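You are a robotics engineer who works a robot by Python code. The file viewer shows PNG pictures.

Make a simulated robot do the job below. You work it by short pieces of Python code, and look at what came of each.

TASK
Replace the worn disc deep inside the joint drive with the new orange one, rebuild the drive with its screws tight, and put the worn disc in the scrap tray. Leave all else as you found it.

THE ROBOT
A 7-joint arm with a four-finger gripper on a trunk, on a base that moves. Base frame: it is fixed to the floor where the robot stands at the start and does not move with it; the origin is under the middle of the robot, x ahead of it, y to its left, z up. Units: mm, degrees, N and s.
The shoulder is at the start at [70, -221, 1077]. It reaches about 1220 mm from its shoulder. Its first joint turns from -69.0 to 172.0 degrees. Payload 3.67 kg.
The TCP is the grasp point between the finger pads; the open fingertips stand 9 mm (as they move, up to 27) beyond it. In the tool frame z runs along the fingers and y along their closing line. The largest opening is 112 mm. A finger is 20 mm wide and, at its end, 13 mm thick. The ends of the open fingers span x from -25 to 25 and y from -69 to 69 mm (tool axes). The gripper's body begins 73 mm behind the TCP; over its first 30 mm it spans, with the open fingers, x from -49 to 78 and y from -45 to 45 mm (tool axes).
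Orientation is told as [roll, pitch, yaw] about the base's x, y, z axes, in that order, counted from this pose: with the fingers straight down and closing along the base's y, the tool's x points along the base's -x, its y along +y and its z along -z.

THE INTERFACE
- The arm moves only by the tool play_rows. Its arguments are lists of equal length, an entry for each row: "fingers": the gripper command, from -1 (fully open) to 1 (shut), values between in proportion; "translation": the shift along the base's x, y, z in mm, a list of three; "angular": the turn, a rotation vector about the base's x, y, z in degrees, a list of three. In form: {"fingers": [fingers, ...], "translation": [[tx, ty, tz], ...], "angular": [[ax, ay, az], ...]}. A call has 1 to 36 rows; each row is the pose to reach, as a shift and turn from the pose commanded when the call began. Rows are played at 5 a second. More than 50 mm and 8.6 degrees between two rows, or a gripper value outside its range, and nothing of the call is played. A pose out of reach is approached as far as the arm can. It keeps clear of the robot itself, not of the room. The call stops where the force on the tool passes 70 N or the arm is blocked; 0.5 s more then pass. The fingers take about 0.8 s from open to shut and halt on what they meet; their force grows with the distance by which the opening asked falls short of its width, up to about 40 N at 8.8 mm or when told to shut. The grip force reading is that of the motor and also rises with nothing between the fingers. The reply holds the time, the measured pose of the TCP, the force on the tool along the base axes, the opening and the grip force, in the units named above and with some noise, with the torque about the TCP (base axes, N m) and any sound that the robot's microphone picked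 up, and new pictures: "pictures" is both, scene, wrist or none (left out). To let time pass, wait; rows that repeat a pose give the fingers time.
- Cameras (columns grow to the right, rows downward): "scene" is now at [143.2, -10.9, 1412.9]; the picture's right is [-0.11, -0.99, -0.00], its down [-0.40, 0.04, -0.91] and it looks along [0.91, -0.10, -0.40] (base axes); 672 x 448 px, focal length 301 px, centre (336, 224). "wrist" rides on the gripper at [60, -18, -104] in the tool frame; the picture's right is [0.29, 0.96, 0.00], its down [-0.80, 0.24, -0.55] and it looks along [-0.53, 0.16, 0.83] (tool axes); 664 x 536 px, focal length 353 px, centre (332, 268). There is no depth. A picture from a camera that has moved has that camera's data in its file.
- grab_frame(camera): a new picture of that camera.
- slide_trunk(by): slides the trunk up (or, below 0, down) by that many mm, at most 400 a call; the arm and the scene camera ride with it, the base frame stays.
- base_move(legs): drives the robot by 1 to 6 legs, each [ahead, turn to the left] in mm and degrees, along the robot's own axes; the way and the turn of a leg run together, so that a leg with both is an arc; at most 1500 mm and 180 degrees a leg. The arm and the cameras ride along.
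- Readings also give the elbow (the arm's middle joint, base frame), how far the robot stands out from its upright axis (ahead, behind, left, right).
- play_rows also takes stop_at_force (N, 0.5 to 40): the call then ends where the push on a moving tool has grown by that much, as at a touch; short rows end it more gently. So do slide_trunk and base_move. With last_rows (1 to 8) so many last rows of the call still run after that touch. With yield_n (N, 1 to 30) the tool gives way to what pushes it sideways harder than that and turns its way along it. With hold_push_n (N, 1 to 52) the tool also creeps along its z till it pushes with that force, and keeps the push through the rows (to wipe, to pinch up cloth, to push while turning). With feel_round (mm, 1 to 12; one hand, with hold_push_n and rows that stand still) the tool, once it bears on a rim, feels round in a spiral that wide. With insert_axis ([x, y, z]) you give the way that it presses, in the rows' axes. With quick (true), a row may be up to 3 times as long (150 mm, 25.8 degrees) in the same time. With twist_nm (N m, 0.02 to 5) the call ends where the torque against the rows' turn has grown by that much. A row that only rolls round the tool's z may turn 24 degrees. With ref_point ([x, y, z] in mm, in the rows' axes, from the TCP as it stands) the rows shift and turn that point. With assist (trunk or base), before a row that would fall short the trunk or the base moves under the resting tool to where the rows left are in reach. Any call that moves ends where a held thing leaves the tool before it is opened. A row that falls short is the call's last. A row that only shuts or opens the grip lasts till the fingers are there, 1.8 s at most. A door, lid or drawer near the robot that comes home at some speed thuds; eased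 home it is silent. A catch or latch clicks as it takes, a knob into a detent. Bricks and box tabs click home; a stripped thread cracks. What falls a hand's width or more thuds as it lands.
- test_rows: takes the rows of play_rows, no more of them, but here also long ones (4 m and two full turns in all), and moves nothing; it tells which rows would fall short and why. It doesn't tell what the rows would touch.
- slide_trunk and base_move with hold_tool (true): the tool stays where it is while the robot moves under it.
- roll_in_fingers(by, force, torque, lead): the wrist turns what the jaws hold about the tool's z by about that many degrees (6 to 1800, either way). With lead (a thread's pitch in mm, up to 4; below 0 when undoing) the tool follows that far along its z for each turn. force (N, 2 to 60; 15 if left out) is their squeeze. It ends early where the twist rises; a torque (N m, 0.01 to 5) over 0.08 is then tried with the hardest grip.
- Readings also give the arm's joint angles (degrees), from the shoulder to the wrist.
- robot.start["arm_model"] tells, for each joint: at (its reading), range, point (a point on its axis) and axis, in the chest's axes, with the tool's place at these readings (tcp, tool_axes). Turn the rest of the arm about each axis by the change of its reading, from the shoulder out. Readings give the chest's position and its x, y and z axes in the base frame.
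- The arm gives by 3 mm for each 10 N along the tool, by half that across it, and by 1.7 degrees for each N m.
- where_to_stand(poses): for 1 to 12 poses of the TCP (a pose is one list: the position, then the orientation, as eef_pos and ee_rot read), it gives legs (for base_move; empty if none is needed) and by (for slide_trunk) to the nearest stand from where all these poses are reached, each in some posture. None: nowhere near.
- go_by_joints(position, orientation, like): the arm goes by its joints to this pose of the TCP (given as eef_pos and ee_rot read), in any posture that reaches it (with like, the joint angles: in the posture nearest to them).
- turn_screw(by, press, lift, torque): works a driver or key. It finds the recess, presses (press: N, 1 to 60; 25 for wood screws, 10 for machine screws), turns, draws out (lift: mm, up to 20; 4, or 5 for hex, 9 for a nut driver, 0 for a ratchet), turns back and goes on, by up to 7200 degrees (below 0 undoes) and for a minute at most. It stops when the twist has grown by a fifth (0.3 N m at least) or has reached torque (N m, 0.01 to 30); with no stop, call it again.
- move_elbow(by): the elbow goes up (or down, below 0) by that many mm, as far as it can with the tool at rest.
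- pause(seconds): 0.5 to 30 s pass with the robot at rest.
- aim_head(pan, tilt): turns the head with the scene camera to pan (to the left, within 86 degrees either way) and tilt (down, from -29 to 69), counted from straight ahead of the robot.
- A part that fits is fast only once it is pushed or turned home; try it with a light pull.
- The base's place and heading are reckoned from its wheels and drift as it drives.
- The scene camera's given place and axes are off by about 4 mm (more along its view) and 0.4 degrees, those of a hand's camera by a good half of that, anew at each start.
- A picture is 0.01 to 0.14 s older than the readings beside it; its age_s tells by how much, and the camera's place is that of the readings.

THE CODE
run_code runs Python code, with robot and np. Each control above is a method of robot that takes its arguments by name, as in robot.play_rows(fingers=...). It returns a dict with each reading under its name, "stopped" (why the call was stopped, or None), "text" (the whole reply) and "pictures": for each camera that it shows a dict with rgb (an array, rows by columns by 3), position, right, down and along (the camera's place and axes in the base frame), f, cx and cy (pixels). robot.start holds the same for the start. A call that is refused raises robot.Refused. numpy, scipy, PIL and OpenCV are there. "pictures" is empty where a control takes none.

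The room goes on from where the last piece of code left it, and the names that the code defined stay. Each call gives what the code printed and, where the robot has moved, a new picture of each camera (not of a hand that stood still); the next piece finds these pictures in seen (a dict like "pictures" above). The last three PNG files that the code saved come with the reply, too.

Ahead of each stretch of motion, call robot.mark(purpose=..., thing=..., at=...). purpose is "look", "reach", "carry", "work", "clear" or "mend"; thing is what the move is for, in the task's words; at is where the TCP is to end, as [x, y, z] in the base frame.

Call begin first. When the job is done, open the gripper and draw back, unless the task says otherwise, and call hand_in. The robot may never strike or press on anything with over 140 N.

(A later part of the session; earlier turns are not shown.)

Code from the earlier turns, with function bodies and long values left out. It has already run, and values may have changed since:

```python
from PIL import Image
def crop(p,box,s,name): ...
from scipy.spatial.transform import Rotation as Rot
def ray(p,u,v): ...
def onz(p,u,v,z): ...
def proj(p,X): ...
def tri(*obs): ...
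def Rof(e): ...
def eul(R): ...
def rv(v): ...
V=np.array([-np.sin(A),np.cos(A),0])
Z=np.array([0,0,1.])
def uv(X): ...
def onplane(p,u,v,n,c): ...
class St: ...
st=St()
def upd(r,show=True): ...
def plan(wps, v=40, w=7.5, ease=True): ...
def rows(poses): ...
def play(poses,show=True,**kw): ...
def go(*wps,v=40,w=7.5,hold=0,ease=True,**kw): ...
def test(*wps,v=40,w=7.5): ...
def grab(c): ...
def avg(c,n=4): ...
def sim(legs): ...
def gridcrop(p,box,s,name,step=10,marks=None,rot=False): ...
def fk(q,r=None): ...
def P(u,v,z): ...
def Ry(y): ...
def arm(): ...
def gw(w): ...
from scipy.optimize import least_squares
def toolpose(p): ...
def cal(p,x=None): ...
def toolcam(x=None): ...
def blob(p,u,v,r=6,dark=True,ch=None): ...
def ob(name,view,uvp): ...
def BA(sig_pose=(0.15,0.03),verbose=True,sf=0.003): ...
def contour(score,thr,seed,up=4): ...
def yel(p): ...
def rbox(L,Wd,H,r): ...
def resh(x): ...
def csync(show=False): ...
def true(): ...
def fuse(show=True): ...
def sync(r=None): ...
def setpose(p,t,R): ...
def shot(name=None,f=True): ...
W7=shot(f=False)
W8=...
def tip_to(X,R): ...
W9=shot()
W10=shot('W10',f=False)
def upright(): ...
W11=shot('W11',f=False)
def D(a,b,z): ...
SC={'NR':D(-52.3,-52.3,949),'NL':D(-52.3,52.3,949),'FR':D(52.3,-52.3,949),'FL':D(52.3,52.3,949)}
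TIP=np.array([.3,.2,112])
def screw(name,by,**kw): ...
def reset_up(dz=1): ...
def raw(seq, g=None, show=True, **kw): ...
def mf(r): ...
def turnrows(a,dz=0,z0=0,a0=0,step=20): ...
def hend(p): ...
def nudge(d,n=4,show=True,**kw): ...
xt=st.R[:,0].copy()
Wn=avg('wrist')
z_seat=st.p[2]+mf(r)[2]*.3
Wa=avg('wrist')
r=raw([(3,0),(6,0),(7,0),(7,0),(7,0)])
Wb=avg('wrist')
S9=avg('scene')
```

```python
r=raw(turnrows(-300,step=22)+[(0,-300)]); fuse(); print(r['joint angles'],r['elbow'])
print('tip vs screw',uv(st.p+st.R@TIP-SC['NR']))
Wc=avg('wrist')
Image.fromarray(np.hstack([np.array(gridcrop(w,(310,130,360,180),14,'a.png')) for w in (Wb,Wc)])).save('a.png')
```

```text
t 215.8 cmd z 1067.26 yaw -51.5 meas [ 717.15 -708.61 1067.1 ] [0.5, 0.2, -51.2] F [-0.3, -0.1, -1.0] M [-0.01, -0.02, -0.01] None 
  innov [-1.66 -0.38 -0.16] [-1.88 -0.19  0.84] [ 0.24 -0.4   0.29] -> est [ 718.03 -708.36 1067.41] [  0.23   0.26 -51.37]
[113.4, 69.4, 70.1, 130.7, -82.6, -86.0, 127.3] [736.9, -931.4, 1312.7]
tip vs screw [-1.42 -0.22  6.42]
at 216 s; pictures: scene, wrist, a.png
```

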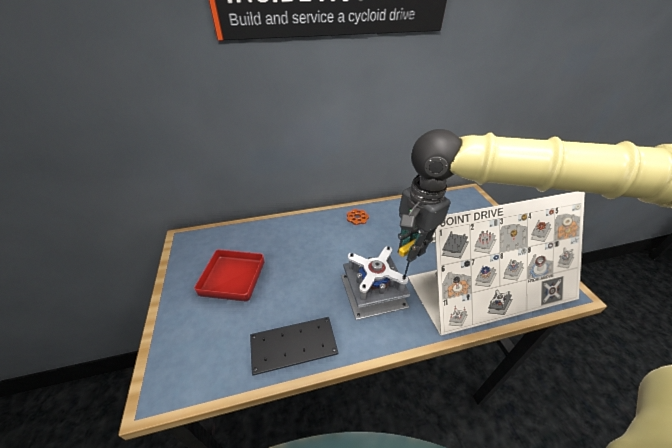

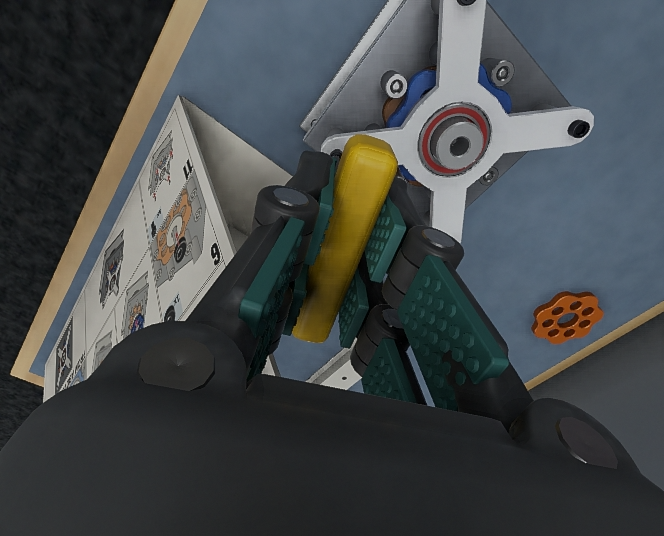

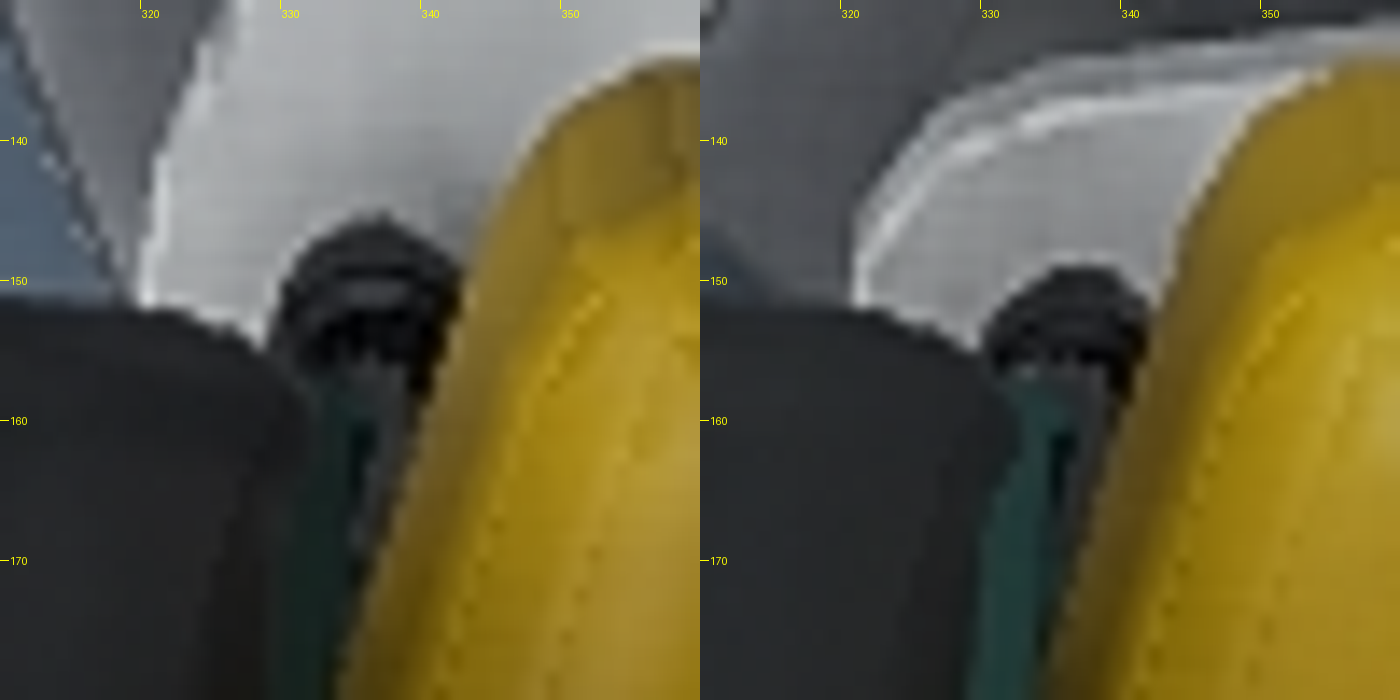

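```python
def headfit(p,zt,cols=range(331,342),show=False):
    g=p['rgb'].astype(float).mean(2); pts=[]
    for c in cols:
        col=g[136:160,c]; hi=np.median(np.sort(col)[-8:]); t=(hi+40)/2
        ii=[i for i in range(len(col)-1) if col[i]>t and col[i+1]<=t]
        if ii: i=ii[-1]; pts.append((c+.5,136+i+.5+(col[i]-t)/(col[i]-col[i+1])))
    tc=toolcam(); X=np.array([onz(tc,*a,zt)[:2] for a in pts])
    s=least_squares(lambda c:np.linalg.norm(X-c,axis=1)-5,X.mean(0)-[4.5,-1],loss='soft_l1',f_scale=.15)
    if show: print(np.array(pts).T,s.fun)
    return s.x
hA,hB,hC=headfit(Wa,114.5,show=True),headfit(Wb,120,show=True),headfit(Wc,120,show=True);print(hA,hB,hC)
print(headfit(W9,122),headfit(W11,120))
```

```text
[[331.5  332.5  333.5  334.5  335.5  336.5  337.5  338.5  339.5  340.5  341.5 ]
 [150.78 149.95 149.26 149.   148.96 148.99 149.19 149.33 150.03 150.82 158.93]] [-0.37 -0.21 -0.    0.04  0.02  0.04  0.03  0.13  0.01 -0.04 -1.14]
[[331.5  332.5  333.5  334.5  335.5  336.5  337.5  338.5  339.5  340.5  341.5 ]
 [148.23 147.19 146.81 146.12 145.72 145.69 145.27 146.01 146.57 147.02 147.66]] [-0.16 -0.03 -0.13  0.05  0.16  0.12  0.39  0.04 -0.11 -0.11 -0.09]
[[331.5  332.5  333.5  334.5  335.5  336.5  337.5  338.5  339.5  340.5  341.5 ]
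 [151.98 151.09 150.4  149.87 149.07 149.07 149.   149.06 149.22 150.36 151.09]] [-0.04 -0.08 -0.09 -0.07  0.2   0.1   0.1   0.1   0.12 -0.33 -0.43]
[0.61 0.19] [1.23 0.84] [-0.54  1.87]
[ 0.55 -0.78] [ 0.58 -0.66]
at 216 s; pictures: none, as the robot has not moved
```

```python
HREF=np.array([.6,.2]); TIP=np.array([1.1,.35,112])
def keyposes(seq,d=(0,0,0)):
    ax=-st.R[:,2]; tip=st.p+st.R@TIP+np.array(d); out=[]
    for dz,a in seq:
        R=rv(ax*a)@st.R; out.append((tip+ax*dz-R@TIP,R,st.g))
    return out
def kplay(seq,d=(0,0,0),show=True,**kw):
    ps=keyposes(seq,d); ax=-st.R[:,2]; rw=rows(ps); rw['angular']=[(ax*a).tolist() for dz,a in seq]
    r=upd(robot.play_rows(**rw,**kw),False)
    short='out of reach' in r['text']
    if r['stopped'] or short: sync()
    else: st.p,st.R=ps[-1][0],ps[-1][1]
    if show: print('t',r['time_s'],'cmd z %.2f yaw %.1f'%(st.p[2],eul(st.R)[2]),'z',r['eef_pos'][2],r['ee_rot'],'Ftool',mf(r)@st.R,'Mz',r['moment'][2],'j7',r['joint angles'][6],r['stopped'] or '','SHORT' if short else '',r.get('sound',''))
    return r
d=st.R@np.r_[hC-HREF,0]
r=kplay([(-1.5,0),(-3,0),(-5,0),(-6.3,0),(-6.3,0),(-6.3,0),(-6.3,0)],d)
Wd=avg('wrist'); print(headfit(Wd,114.5))
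Image.fromarray(np.hstack([np.array(gridcrop(w,(310,130,360,180),14,'a.png')) for w in (Wa,Wd)])).save('a.png')
```

```text
t 217.2 cmd z 1061.11 yaw -51.4 z 1060.5 [0.0, 0.2, -51.2] Ftool [ 0.91 -0.09 -0.85] Mz 0.0 j7 127.1   
[0.49 0.09]
at 217 s; pictures: scene, wrist, a.png
```

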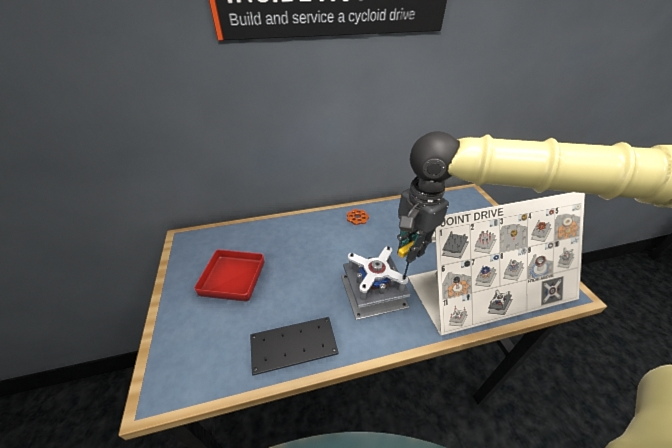

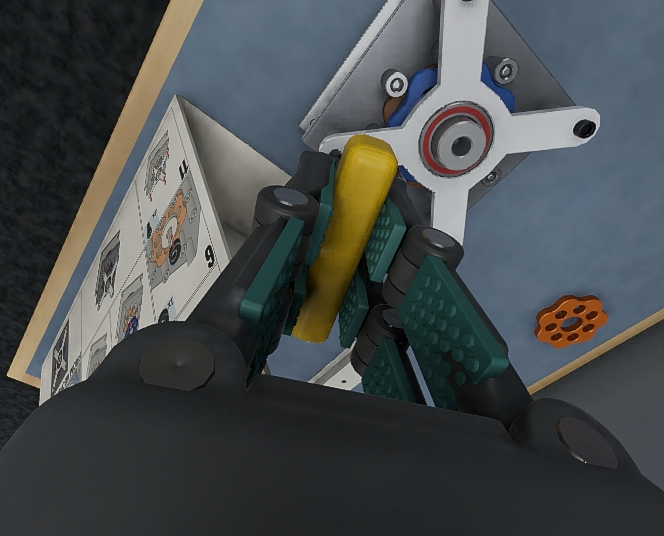

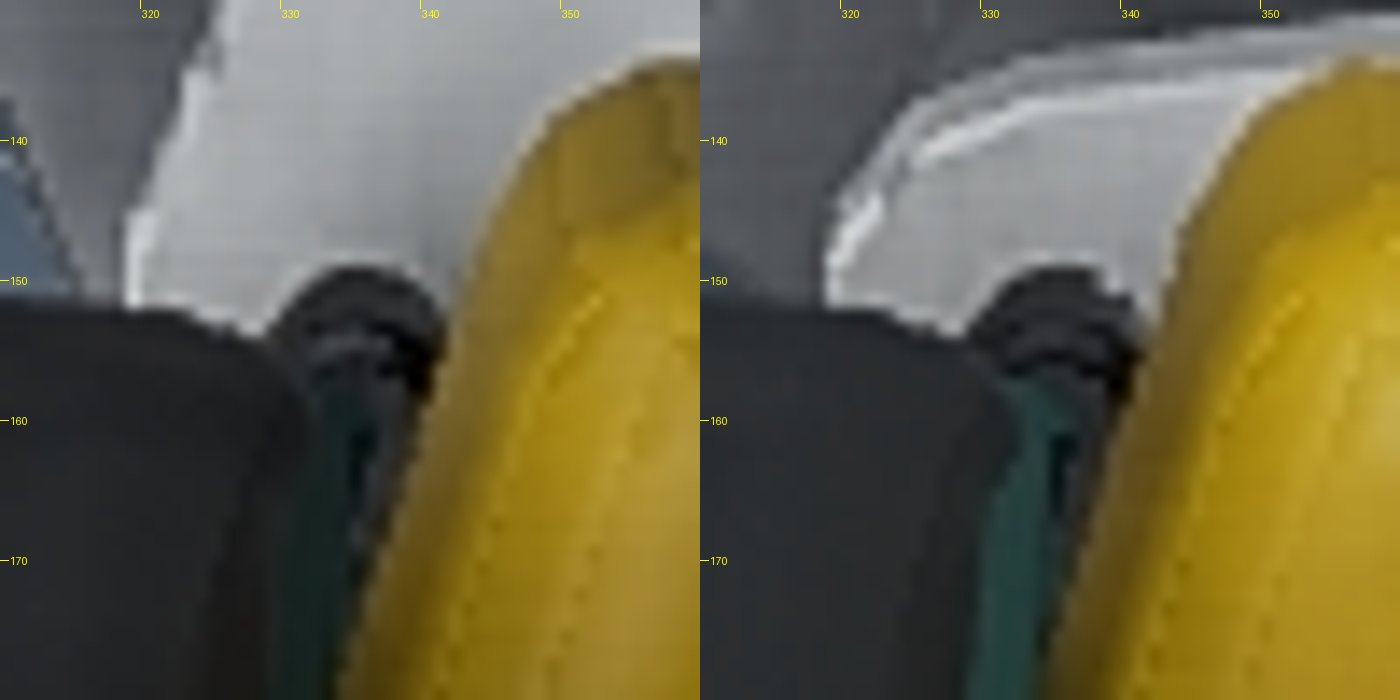

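```python
r=kplay([(-.6,0)]*4)
try:
    r=kplay(turnrows(240)+[(0,240)]*3)
except robot.Refused as e: print('refused',e)
Wd=avg('wrist'); print(headfit(Wd,114.5),hend(Wd),r['joint angles'])
gridcrop(Wd,(310,130,360,180),14,'a.png')
```

```text
t 218.1 cmd z 1060.51 yaw -51.4 z 1060.4 [-0.1, 0.1, -51.2] Ftool [ 0.42 -0.44 -2.12] Mz 0.02 j7 127.2   
t 221.4 cmd z 1060.52 yaw -171.4 z 1060.0 [-0.6, -0.1, -171.3] Ftool [-0.15 -0.62 -4.34] Mz 0.02 j7 -112.6   
[0.34 0.96] [342.99 134.56] [109.3, 69.7, 74.2, 130.4, -83.1, -87.0, -112.6]
at 221 s; pictures: scene, wrist, a.png
```

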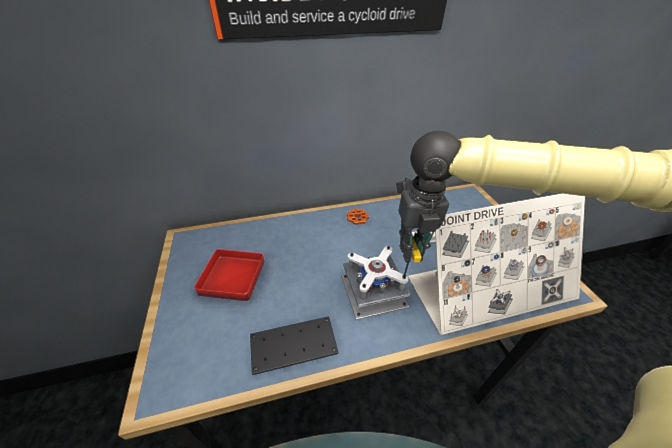

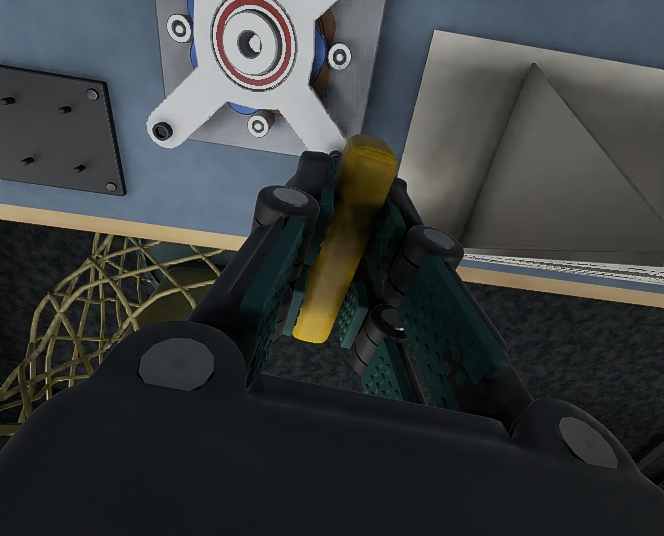

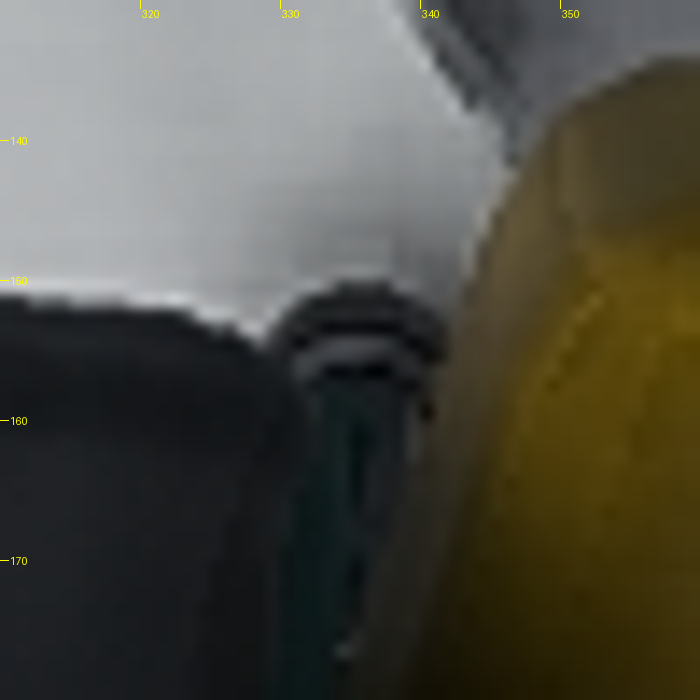

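```python
def fz(r): return mf(r)[2]
def cycle(ang=240,target=2.3,sign=1):
    # from a seated stroke's end: draw out, turn back, seat, turn. returns (seat force, end force)
    f0=fz(st.last); lat=mf(st.last)*[1,1,0]
    dz=(f0-target)*.3
    d=lat*.25 if np.linalg.norm(lat)>.8 else np.zeros(3)
    b=-sign*(ang+2)
    r=kplay([(3,0),(6+dz,0),(6+dz,0)]+turnrows(b,z0=6+dz,step=22)+[(6+dz,b),(3+dz,b),(dz+1,b)]+[(dz,b)]*4,d,show=False)
    f1=fz(r); l1=mf(r)@st.R
    if r['stopped'] or f1>target+3.5: print('not seated',f1,l1,r['stopped']); return None
    r=kplay(turnrows(-b,step=21)+[(0,-b)]*3,show=False); f2=fz(r)
    print('t',r['time_s'],'z %.2f seat F %.1f end F %.1f rise %.2f'%(st.p[2],f1,f2,(f2-f1)*.3),'lat',l1[:2],(mf(r)@st.R)[:2],'Mz',r['moment'][2],'j7',r['joint angles'][6],r['stopped'] or '',r.get('sound',''))
    return f1,f2
for i in range(4):
    o=cycle()
    if o is None or o[1]-o[0]<1.1: break
Wd=avg('wrist'); print(headfit(Wd,114.5),hend(Wd),st.last['joint angles'])
gridcrop(Wd,(310,130,360,180),14,'a.png')
```

```text
t 229.2 z 1061.13 seat F -0.3 end F 1.1 rise 0.42 lat [-0.01  0.12] [-0.55  1.11] Mz -0.01 j7 -112.3  
t 237.0 z 1060.76 seat F 2.6 end F 1.3 rise -0.40 lat [1.22 0.52] [ 0.03 -0.3 ] Mz -0.03 j7 -112.6  
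[0.35 1.07] [342.99 134.51] [109.3, 69.7, 73.9, 130.4, -83.3, -86.8, -112.6]
at 237 s; pictures: scene, wrist, a.png
```

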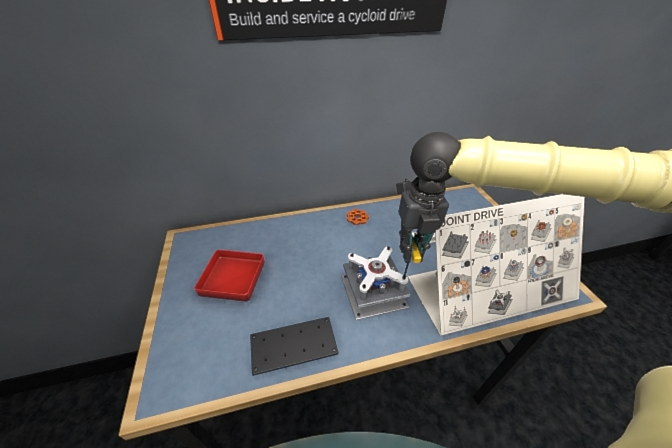

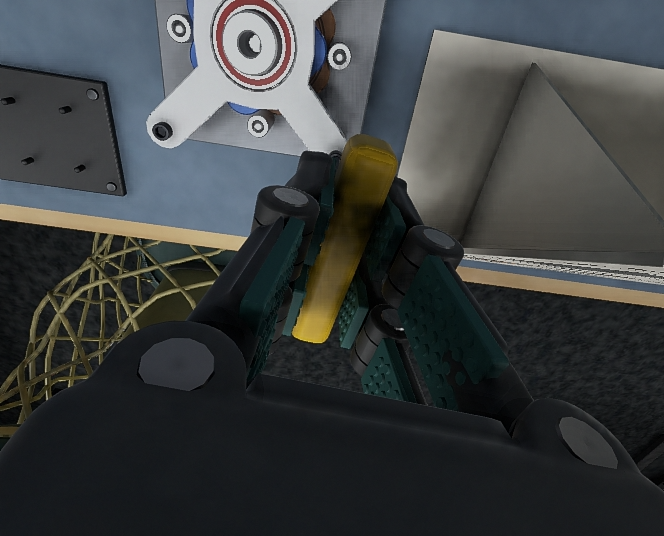

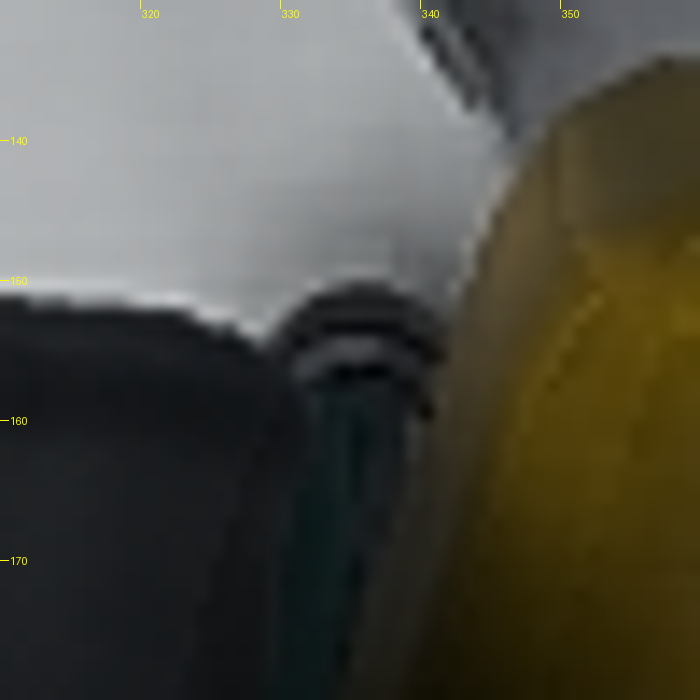

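```python
def goyaw(tipX,dyaw,lift=0,v=30,hold=1):
    # carry the key's tip to tipX, upright, turning by dyaw (unwrapped) on the way
    y0=eul(st.R)[2]; t0=st.p+st.R@TIP; ps=[]
    if lift: 
        for f in(.5,1): ps.append((st.p+Z*lift*f,st.R,st.g))
        t0=t0+Z*lift
    n=int(max(np.linalg.norm(tipX-t0)/v,abs(dyaw)/STEP,2))+2; sp=np.ones(n); sp[0]=sp[-1]=.5; s=np.cumsum(sp)/sp.sum()
    for f in s:
        R=Ry(y0+dyaw*f); ps.append((t0+(tipX-t0)*f-R@TIP,R,st.g))
    return ps+[ps[-1]]*hold
STEP=20
ps=goyaw(SC['NL']+Z*4,-240,lift=9)
try: print(robot.test_rows(**rows(ps))['text'])
except robot.Refused as e: print(e)
robot.mark(purpose='reach',thing='near left screw',at=ps[-1][0].tolist())
try: r=play(ps)
except robot.Refused as e:
    print('refused',e); STEP=8.3; ps=goyaw(SC['NL']+Z*4,-240,lift=9); r=play(ps)
fuse(); print(r['joint angles'])
Wd=shot(); zt=st.p[2]-(1057-114.5); print(zt,headfit(Wd,zt,show=True))
gridcrop(Wd,(310,130,360,180),14,'a.png')
```

```text
would fall short: row 13, 14, 15, 16, 17 (row 13: joint 7 at its end (1 is at the shoulder); short by 3.0 mm and 95.0 degrees; another posture of the arm reaches the last pose; with assist the robot looks for a place from which the rows are in reach)
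refused row 3 steps farther than a row can; nothing moved
t 243.9 pos [860.8, -372.8, 1064.8] rot [-0.2, 0.0, -51.4] F [-0.5, -0.1, -0.8] M [-0.02, 0.02, 0.02] w 15.7 gf 40.3 stop None
    joints allow a turn about the tool's z of: [30.0, -310.0]
  innov [-0.32  0.52 -0.2 ] [-0.92  0.16 -0.45] [-0.07  0.16  0.01] -> est [ 718.51 -603.57 1064.88] [ -0.06   0.02 -51.37]
[115.5, 55.8, 67.4, 131.0, -79.9, -80.2, 139.4]
[[331.5  332.5  333.5  334.5  335.5  336.5  337.5  338.5  339.5  340.5  341.5 ]
 [148.85 148.04 147.96 147.64 147.63 147.6  147.98 147.96 148.27 149.1  157.84]] [-0.09  0.07 -0.09 -0.03 -0.06 -0.01 -0.13  0.08  0.16  0.08 -0.93]
122.37768774669007 [-0.54  0.64]
at 244 s; pictures: scene, wrist, a.png
```

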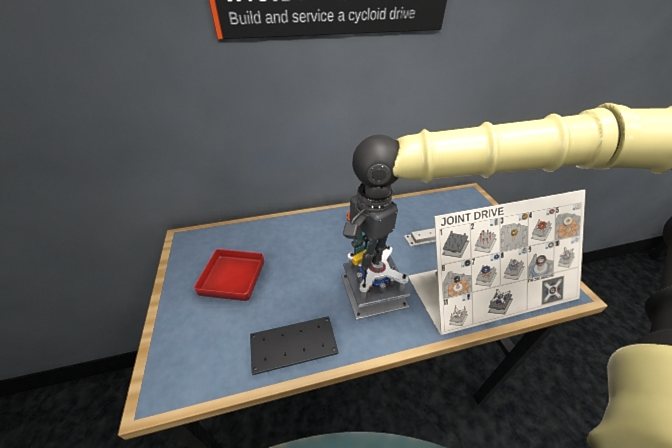

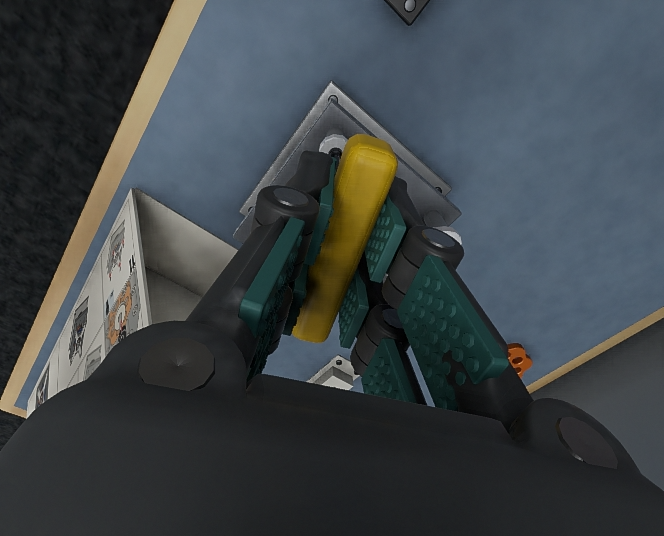

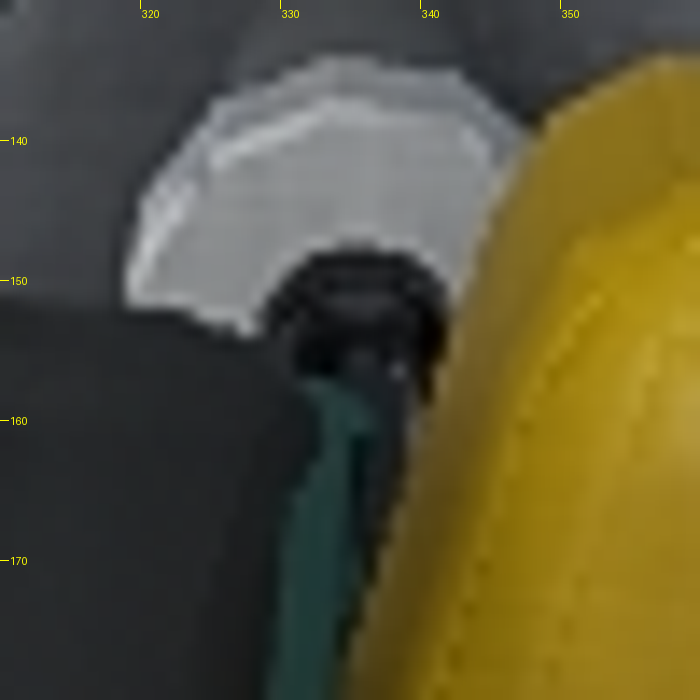

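```python
def rows(poses):
    an=[];prev=np.zeros(3)
    for p,R,g in poses:
        v=Rot.from_matrix(R@st.R.T).as_rotvec(degrees=True); n=np.linalg.norm(v)
        if n>1e-6:
            v=min((v,v*(1-360/n)),key=lambda w:np.linalg.norm(w-prev))
        an.append(v.tolist());prev=v
    return dict(fingers=[float(np.clip(g,-1,1)) for p,R,g in poses],translation=[(p-st.p).tolist() for p,R,g in poses],angular=an)
HREF=np.array([.5,.35])
robot.mark(purpose='work',thing='near left screw: undo',at=(st.p-Z*7).tolist())
d=st.R@np.r_[headfit(Wd,zt,range(331,341))-HREF,0]
dz=1058.5-st.p[2]
r=kplay([(dz*.2,0),(dz*.4,0),(dz*.6,0),(dz*.8,0)]+[(dz,0)]*4,d)
Wd=avg('wrist'); gridcrop(Wd,(310,130,360,180),14,'a.png')
```

```text
t 245.6 cmd z 1058.50 yaw -51.4 z 1058.9 [0.0, 0.2, -51.4] Ftool [ 1.19  0.68 -3.21] Mz 0.0 j7 139.2
at 246 s; pictures: scene, wrist, a.png
```

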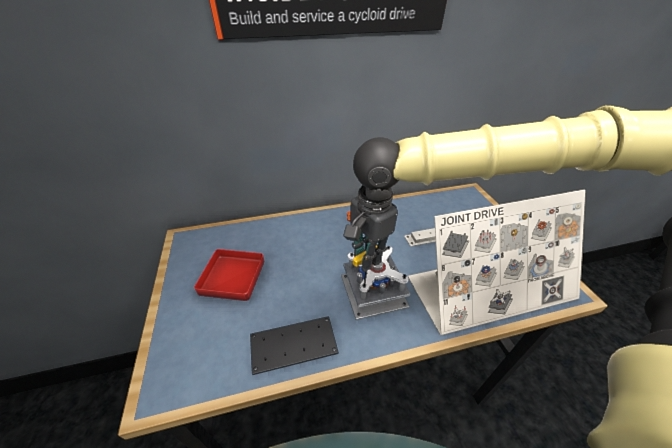

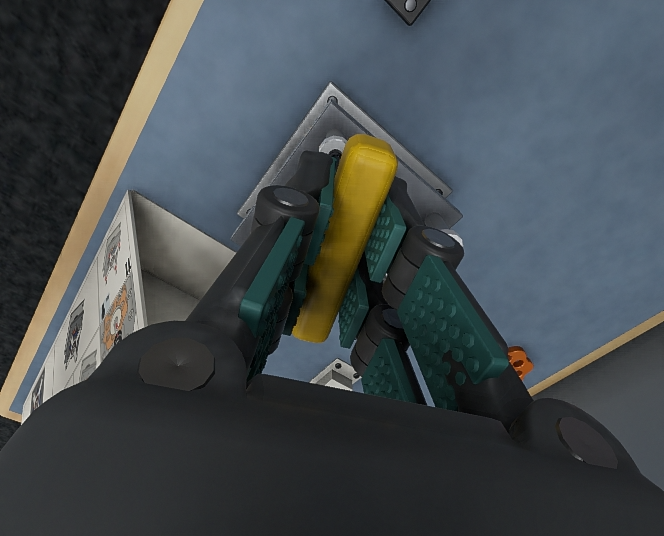

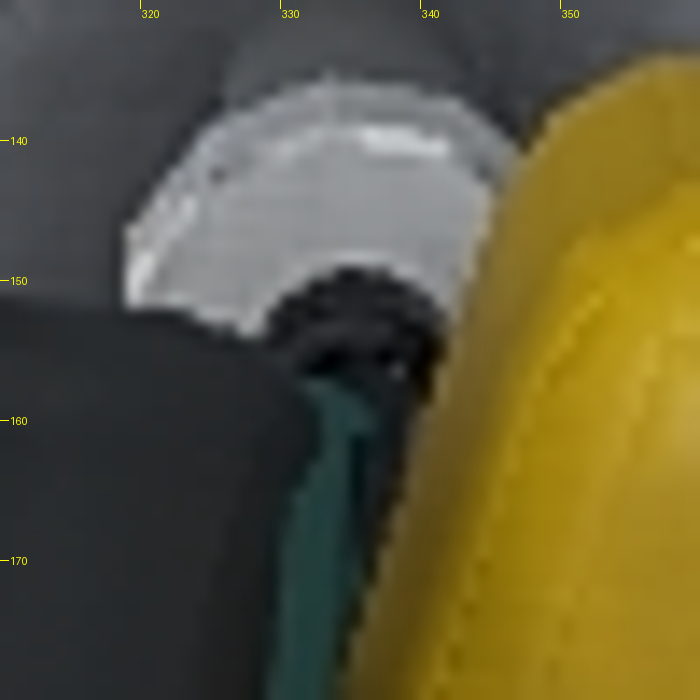

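```python
d=st.R@np.array([.4,.2,0])
r=kplay([(-1,2),(-2,6)]+[(-2,6+7*i) for i in range(1,9)]+[(-2,62)]*3,d)
Wd=avg('wrist'); gridcrop(Wd,(310,130,360,180),14,'a.png'); print(hend(Wd))
```

```text
t 248.3 cmd z 1056.50 yaw 10.6 z 1056.6 [0.2, 0.1, 10.9] Ftool [ 1.7   0.5  -3.94] Mz -0.03 j7 77.4   
[341.97 134.4 ]
at 248 s; pictures: scene, wrist, a.png
```

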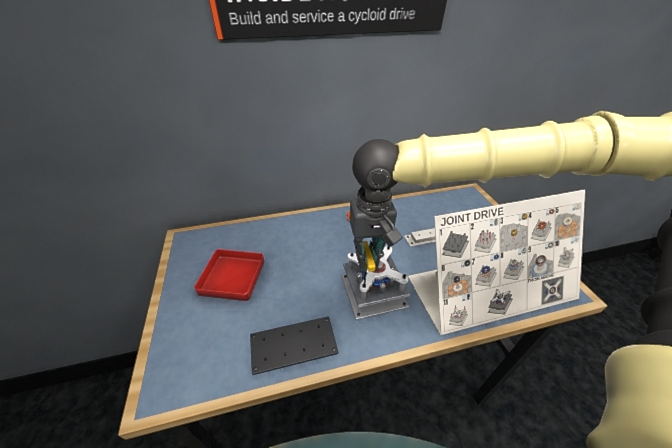

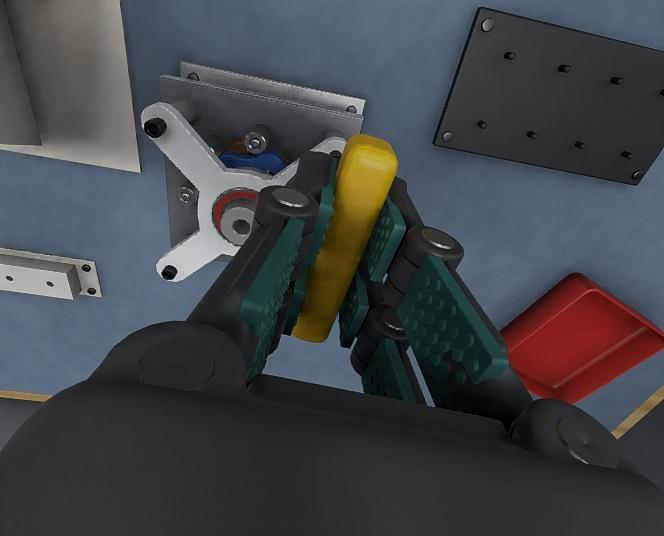

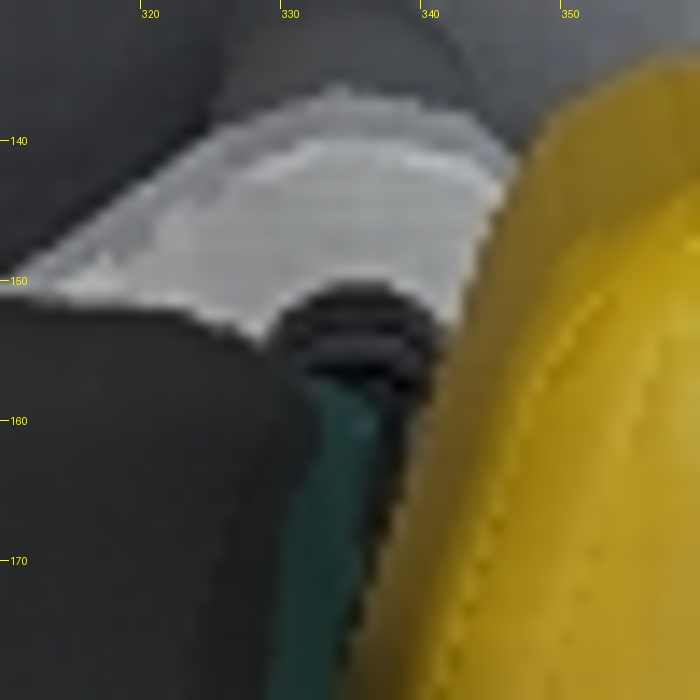

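```python
d=st.R@np.array([.5,.15,0])
r=kplay(turnrows(185,step=16)+[(0,185)]*3,d); print('height',st.p[2]+.3*fz(r))
def cycle(ang=240,target=2.8,sign=1,b_extra=2):
    f0=fz(st.last); lat=mf(st.last)*[1,1,0]
    dz=(f0-target)*.3
    d=lat*.25 if np.linalg.norm(lat)>.8 else np.zeros(3)
    b=-sign*(ang+b_extra)
    r=kplay([(3,0),(6+dz,0),(6+dz,0)]+turnrows(b,z0=6+dz,step=22)+[(6+dz,b),(3+dz,b),(dz+1,b)]+[(dz,b)]*4,d,show=False)
    f1=fz(r); l1=mf(r)@st.R
    if r['stopped'] or f1>target+4: print('not seated',f1,l1,r['stopped']); return None
    r=kplay(turnrows(-b,step=21)+[(0,-b)]*3,show=False); f2=fz(r)
    print('t',r['time_s'],'z %.2f F %.1f %.1f height %.2f -> %.2f'%(st.p[2],f1,f2,st.p[2]+.3*f1,st.p[2]+.3*f2),'lat',l1[:2],(mf(r)@st.R)[:2],'Mz',r['moment'][2],'j7',r['joint angles'][6],r['stopped'] or '',r.get('sound',''))
    return st.p[2]+.3*f1,st.p[2]+.3*f2
for i in range(3):
    o=cycle()
    if o is None: break
Wd=avg('wrist'); print(headfit(Wd,114.5),hend(Wd),st.last['joint angles'])
gridcrop(Wd,(310,130,360,180),14,'a.png')
```

```text
t 251.6 cmd z 1056.50 yaw -164.4 z 1057.0 [0.3, 0.0, -164.0] Ftool [ 0.67  1.16 -5.02] Mz 0.0 j7 -106.6   
height 1058.0067605308593
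t 259.4 z 1057.17 F 0.5 3.8 height 1057.31 -> 1058.30 lat [0.18 1.1 ] [-0.27 -0.16] Mz 0.0 j7 -107.2  
t 267.2 z 1057.46 F 2.4 5.3 height 1058.19 -> 1059.04 lat [ 1.01 -0.34] [-0.91  0.94] Mz -0.05 j7 -106.9  
t 275.3 z 1058.20 F 2.4 4.2 height 1058.92 -> 1059.44 lat [ 0.51 -0.14] [ 0.72 -0.64] Mz -0.01 j7 -107.1  
[0.12 0.79] [342.98 134.88] [108.5, 57.2, 74.7, 131.4, -82.3, -83.6, -107.1]
at 275 s; pictures: scene, wrist, a.png
```

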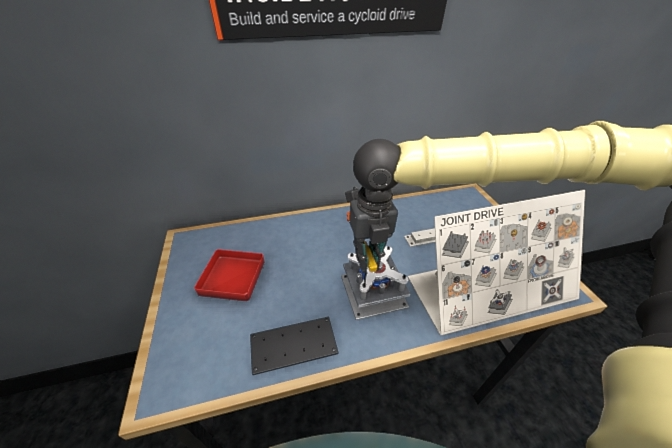

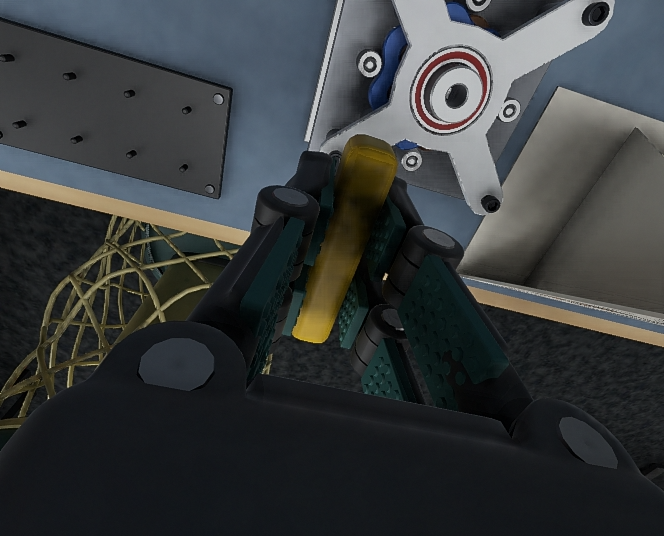

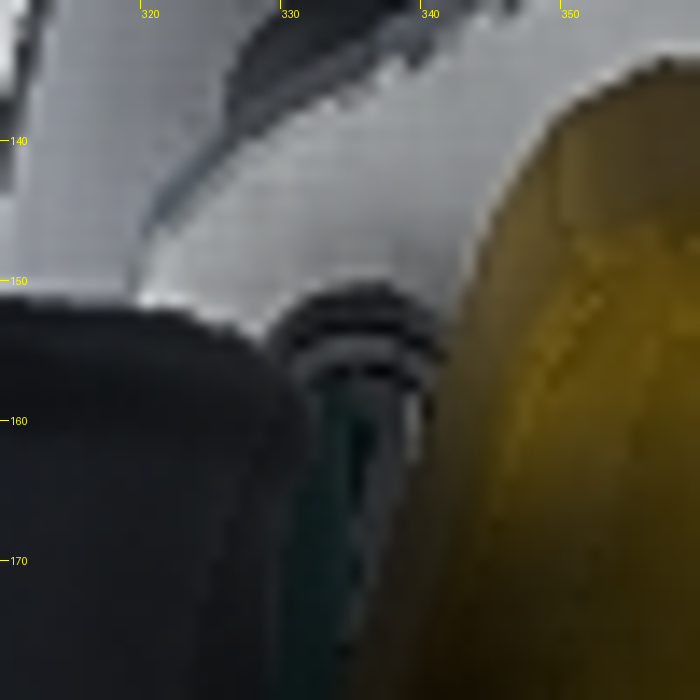

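```python
hs=[1058.3,1059.04,1059.44]
for i in range(6):
    o=cycle()
    if o is None: break
    hs.append(o[1])
    if i>=2 and hs[-1]-hs[-2]<.15: break
Wd=avg('wrist'); print(headfit(Wd,114.5),hend(Wd),st.last['joint angles'])
gridcrop(Wd,(310,130,360,180),14,'a.png')
```

```text
t 283.0 z 1058.60 F 2.5 7.4 height 1059.34 -> 1060.81 lat [0.66 0.46] [1.23 0.19] Mz 0.0 j7 -107.0  
t 290.8 z 1059.97 F 1.8 4.3 height 1060.51 -> 1061.27 lat [1.08 0.26] [-0.59  1.16] Mz 0.02 j7 -107.4  
t 298.6 z 1060.43 F 3.7 1.3 height 1061.53 -> 1060.81 lat [0.83 0.52] [ 0.08 -0.25] Mz 0.01 j7 -107.0  
[0.15 0.67] [342.96 134.83] [110.3, 56.9, 73.0, 131.3, -81.7, -82.8, -107.0]
at 299 s; pictures: scene, wrist, a.png
```

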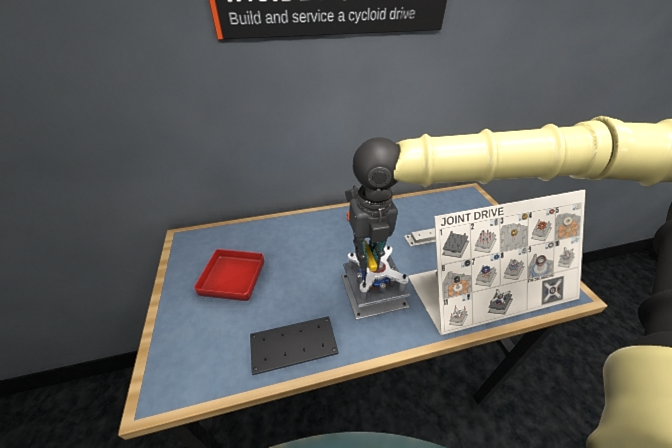

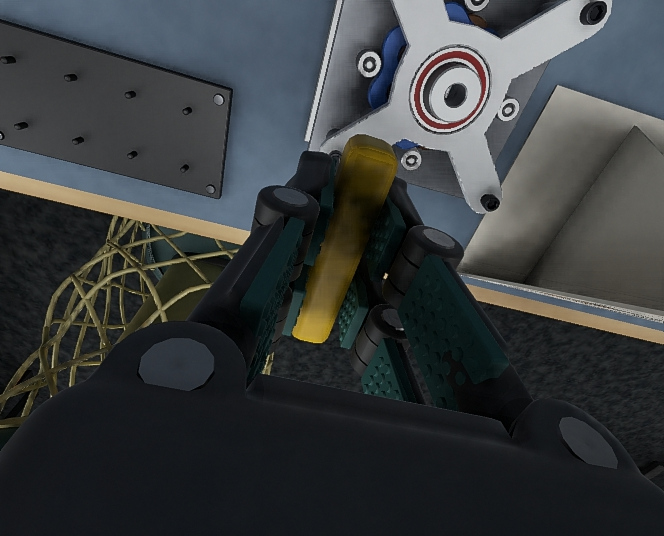

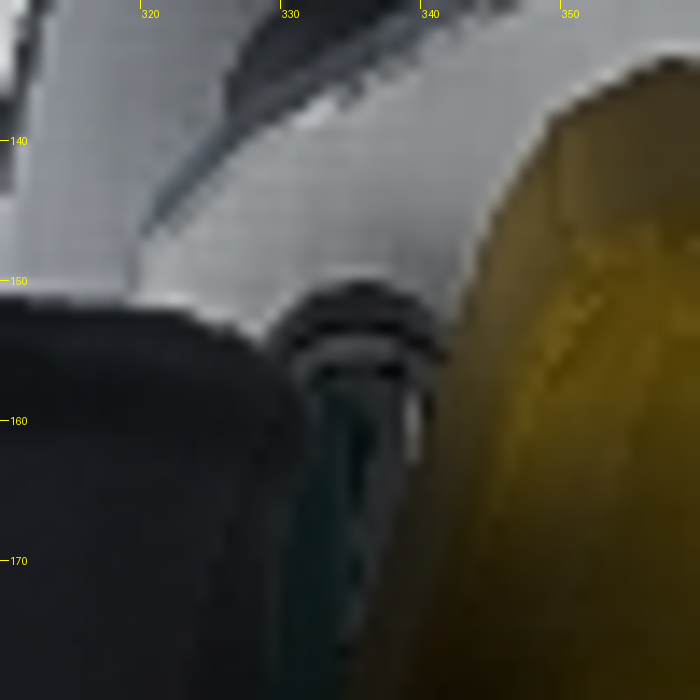

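```python
STEP=8.3
def approach(name,dyaw,ztop=1059.5,zseat=1057.1,lift=9):
    ps=goyaw(SC[name]+Z*(ztop+5-112-949),dyaw,lift=lift)
    robot.mark(purpose='reach',thing=name+' screw',at=ps[-1][0].tolist())
    r=play(ps,show=False); fuse(False)
    Wd=shot(f=False); zt=st.p[2]-(zseat-114.5); h=headfit(Wd,zt,range(331,341)); print(name,'head in tool',h,'j',r['joint angles'],r['stopped'])
    return h,Wd
def undo(name,h):
    robot.mark(purpose='work',thing=name+' screw: undo',at=(st.p-Z*7).tolist())
    d=st.R@np.r_[h-HREF,0]; dz=1056.5-st.p[2]
    r=kplay([(dz*.25,0),(dz*.5,0),(dz*.7,0),(dz*.85,2),(dz,6)]+[(dz,6+7*i) for i in range(1,9)]+[(dz,62)]*3,d)
    if r['stopped'] or fz(r)>6.5: print('not in'); return False
    lat=mf(r)*[1,1,0]
    r=kplay(turnrows(183,step=16)+[(0,183)]*3,lat*.3); hs=[st.p[2]+.3*fz(r)]; print('height',hs)
    for i in range(9):
        o=cycle()
        if o is None: return False
        hs.append(o[1])
        if i>=5 and (hs[-1]-hs[-2]<.1): return True
    return False
h,Wd=approach('FL',-240); gridcrop(Wd,(310,130,360,180),14,'a.png')
if np.linalg.norm(h-HREF)<2.5: print(undo('FL',h))
Wd=avg('wrist'); print(headfit(Wd,114.5),hend(Wd),st.last['joint angles'])
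```

```text
FL head in tool [-0.16  0.17] j [117.6, 48.7, 61.6, 117.1, -77.1, -76.0, 123.0] None
t 308.8 cmd z 1056.50 yaw 17.7 z 1057.3 [0.0, 0.1, 17.7] Ftool [ 1.61  1.46 -0.7 ] Mz -0.01 j7 61.5   
t 312.1 cmd z 1056.50 yaw -159.3 z 1057.4 [0.1, -0.2, -158.9] Ftool [-1.08  0.8  -3.78] Mz 0.03 j7 -120.6   
height [np.float64(1057.6330205809986)]
t 320.1 z 1056.79 F 0.7 3.8 height 1056.99 -> 1057.93 lat [-0.91  0.52] [0.04 1.04] Mz -0.03 j7 -120.5  
t 327.9 z 1057.09 F 2.9 5.8 height 1057.97 -> 1058.84 lat [0.96 0.94] [-0.99  1.01] Mz 0.0 j7 -120.9  
t 335.7 z 1058.00 F 0.9 3.9 height 1058.25 -> 1059.17 lat [0.84 1.73] [-0.72 -0.2 ] Mz -0.05 j7 -120.5  
t 343.5 z 1058.33 F 3.2 6.3 height 1059.30 -> 1060.23 lat [-0.21  1.51] [-0.34  0.01] Mz 0.01 j7 -120.7  
t 351.4 z 1059.39 F 3.5 4.2 height 1060.43 -> 1060.64 lat [0.43 1.06] [-0.23  0.21] Mz -0.01 j7 -121.1  
t 359.3 z 1059.80 F 3.4 3.8 height 1060.83 -> 1060.94 lat [0.94 0.36] [ 0.06 -0.26] Mz 0.02 j7 -121.0  
t 367.1 z 1060.10 F 1.0 3.9 height 1060.39 -> 1061.26 lat [0.74 0.42] [ 0.2  -0.45] Mz 0.02 j7 -121.1  
t 374.9 z 1060.42 F 1.9 3.4 height 1061.00 -> 1061.44 lat [0.06 1.31] [-0.05 -0.42] Mz 0.02 j7 -121.0  
t 382.7 z 1060.60 F 0.5 1.5 height 1060.76 -> 1061.04 lat [0.39 1.22] [-0.15 -0.38] Mz 0.0 j7 -121.0  
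True
[0.26 0.64] [342.99 134.26] [110.2, 51.0, 70.6, 117.2, -80.1, -81.1, -121.0]
at 383 s; pictures: scene, wrist, a.png
```

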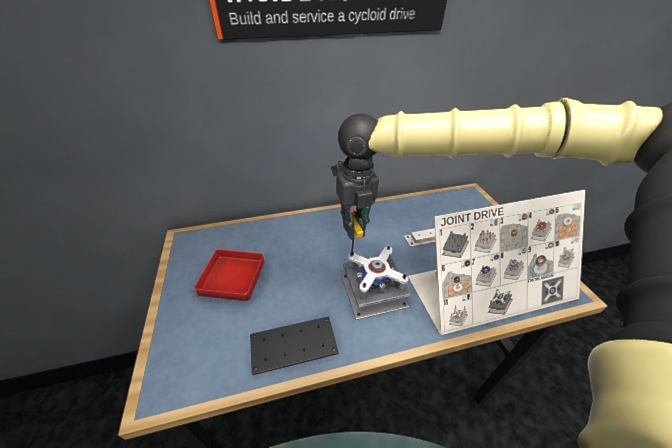

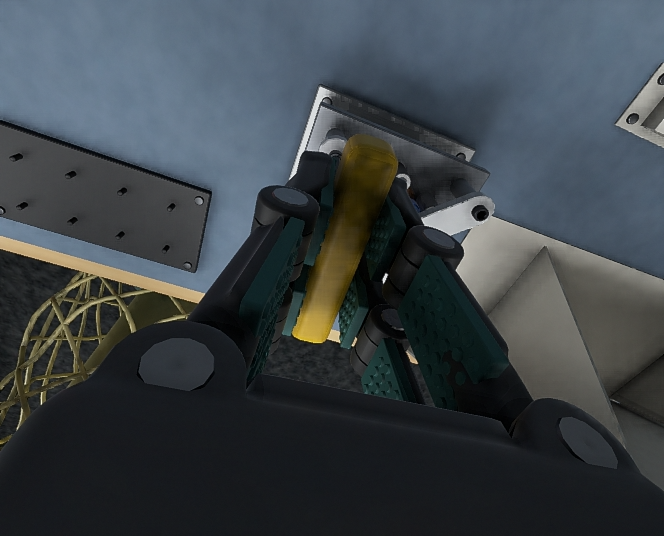

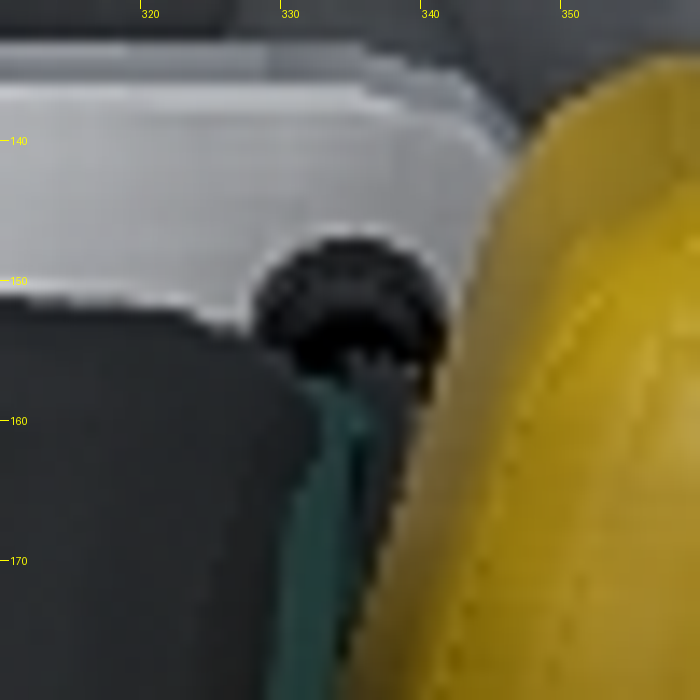

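```python
def undo(name,h):
    robot.mark(purpose='work',thing=name+' screw: undo',at=(st.p-Z*7).tolist())
    d=st.R@np.r_[h-HREF,0]; dz=1056.3-st.p[2]
    r=kplay([(dz*.25,0),(dz*.5,0),(dz*.7,0),(dz*.85,2),(dz,6)]+[(dz,6+7*i) for i in range(1,9)]+[(dz,62)]*3,d)
    if r['stopped'] or fz(r)>6.5: print('not in'); return False
    lat=mf(r)*[1,1,0]
    r=kplay(turnrows(183,step=16)+[(0,183)]*3,lat*.3); hs=[st.p[2]+.3*fz(r)]; print('height',hs)
    for i in range(7):
        o=cycle()
        if o is None: return False
        hs.append(o[1])
        if i>=5 and (hs[-1]-hs[-2]<.15): return True
    return None
h,Wd=approach('FR',-240); gridcrop(Wd,(310,130,360,180),14,'a.png')
if np.linalg.norm(h-HREF)<2.5: print(undo('FR',h))
Wd=avg('wrist'); print(headfit(Wd,114.5),hend(Wd),st.last['joint angles'])
```

```text
FR head in tool [ 0.52 -0.18] j [121.5, 58.2, 56.6, 116.2, -77.9, -77.8, 107.6] None
t 392.8 cmd z 1056.30 yaw 22.7 z 1056.3 [0.2, 0.1, 23.0] Ftool [ 1.81  1.1  -3.63] Mz -0.02 j7 45.9   
t 396.1 cmd z 1056.30 yaw -154.3 z 1057.9 [0.0, -0.2, -154.0] Ftool [-0.79  1.01 -4.54] Mz 0.02 j7 -136.4   
height [np.float64(1057.6638268555246)]
t 403.9 z 1056.82 F 0.4 4.1 height 1056.95 -> 1058.06 lat [0.88 0.02] [-0.15 -0.43] Mz -0.04 j7 -136.4  
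t 411.7 z 1057.22 F 3.0 5.5 height 1058.10 -> 1058.87 lat [0.62 0.2 ] [-0.31 -0.54] Mz -0.03 j7 -136.4  
t 419.5 z 1058.03 F 2.0 3.7 height 1058.64 -> 1059.13 lat [1.19 0.89] [-0.48 -0.25] Mz -0.02 j7 -136.4  
t 427.3 z 1058.29 F 3.1 3.8 height 1059.21 -> 1059.42 lat [0.61 0.78] [-0.34 -0.48] Mz 0.04 j7 -136.7  
t 435.1 z 1058.58 F 3.1 6.5 height 1059.50 -> 1060.53 lat [0.36 1.04] [-0.41  1.07] Mz -0.02 j7 -136.4  
t 442.9 z 1059.69 F 2.0 4.1 height 1060.28 -> 1060.90 lat [0.66 0.54] [-0.39  0.03] Mz -0.01 j7 -136.7  
t 450.7 z 1060.06 F 3.5 3.3 height 1061.11 -> 1061.04 lat [-0.21  0.25] [-0.14 -0.33] Mz 0.02 j7 -136.6  
True
[0.29 0.26] [342.68 134.36] [115.1, 60.2, 64.7, 116.2, -79.9, -81.8, -136.6]
at 451 s; pictures: scene, wrist, a.png
```

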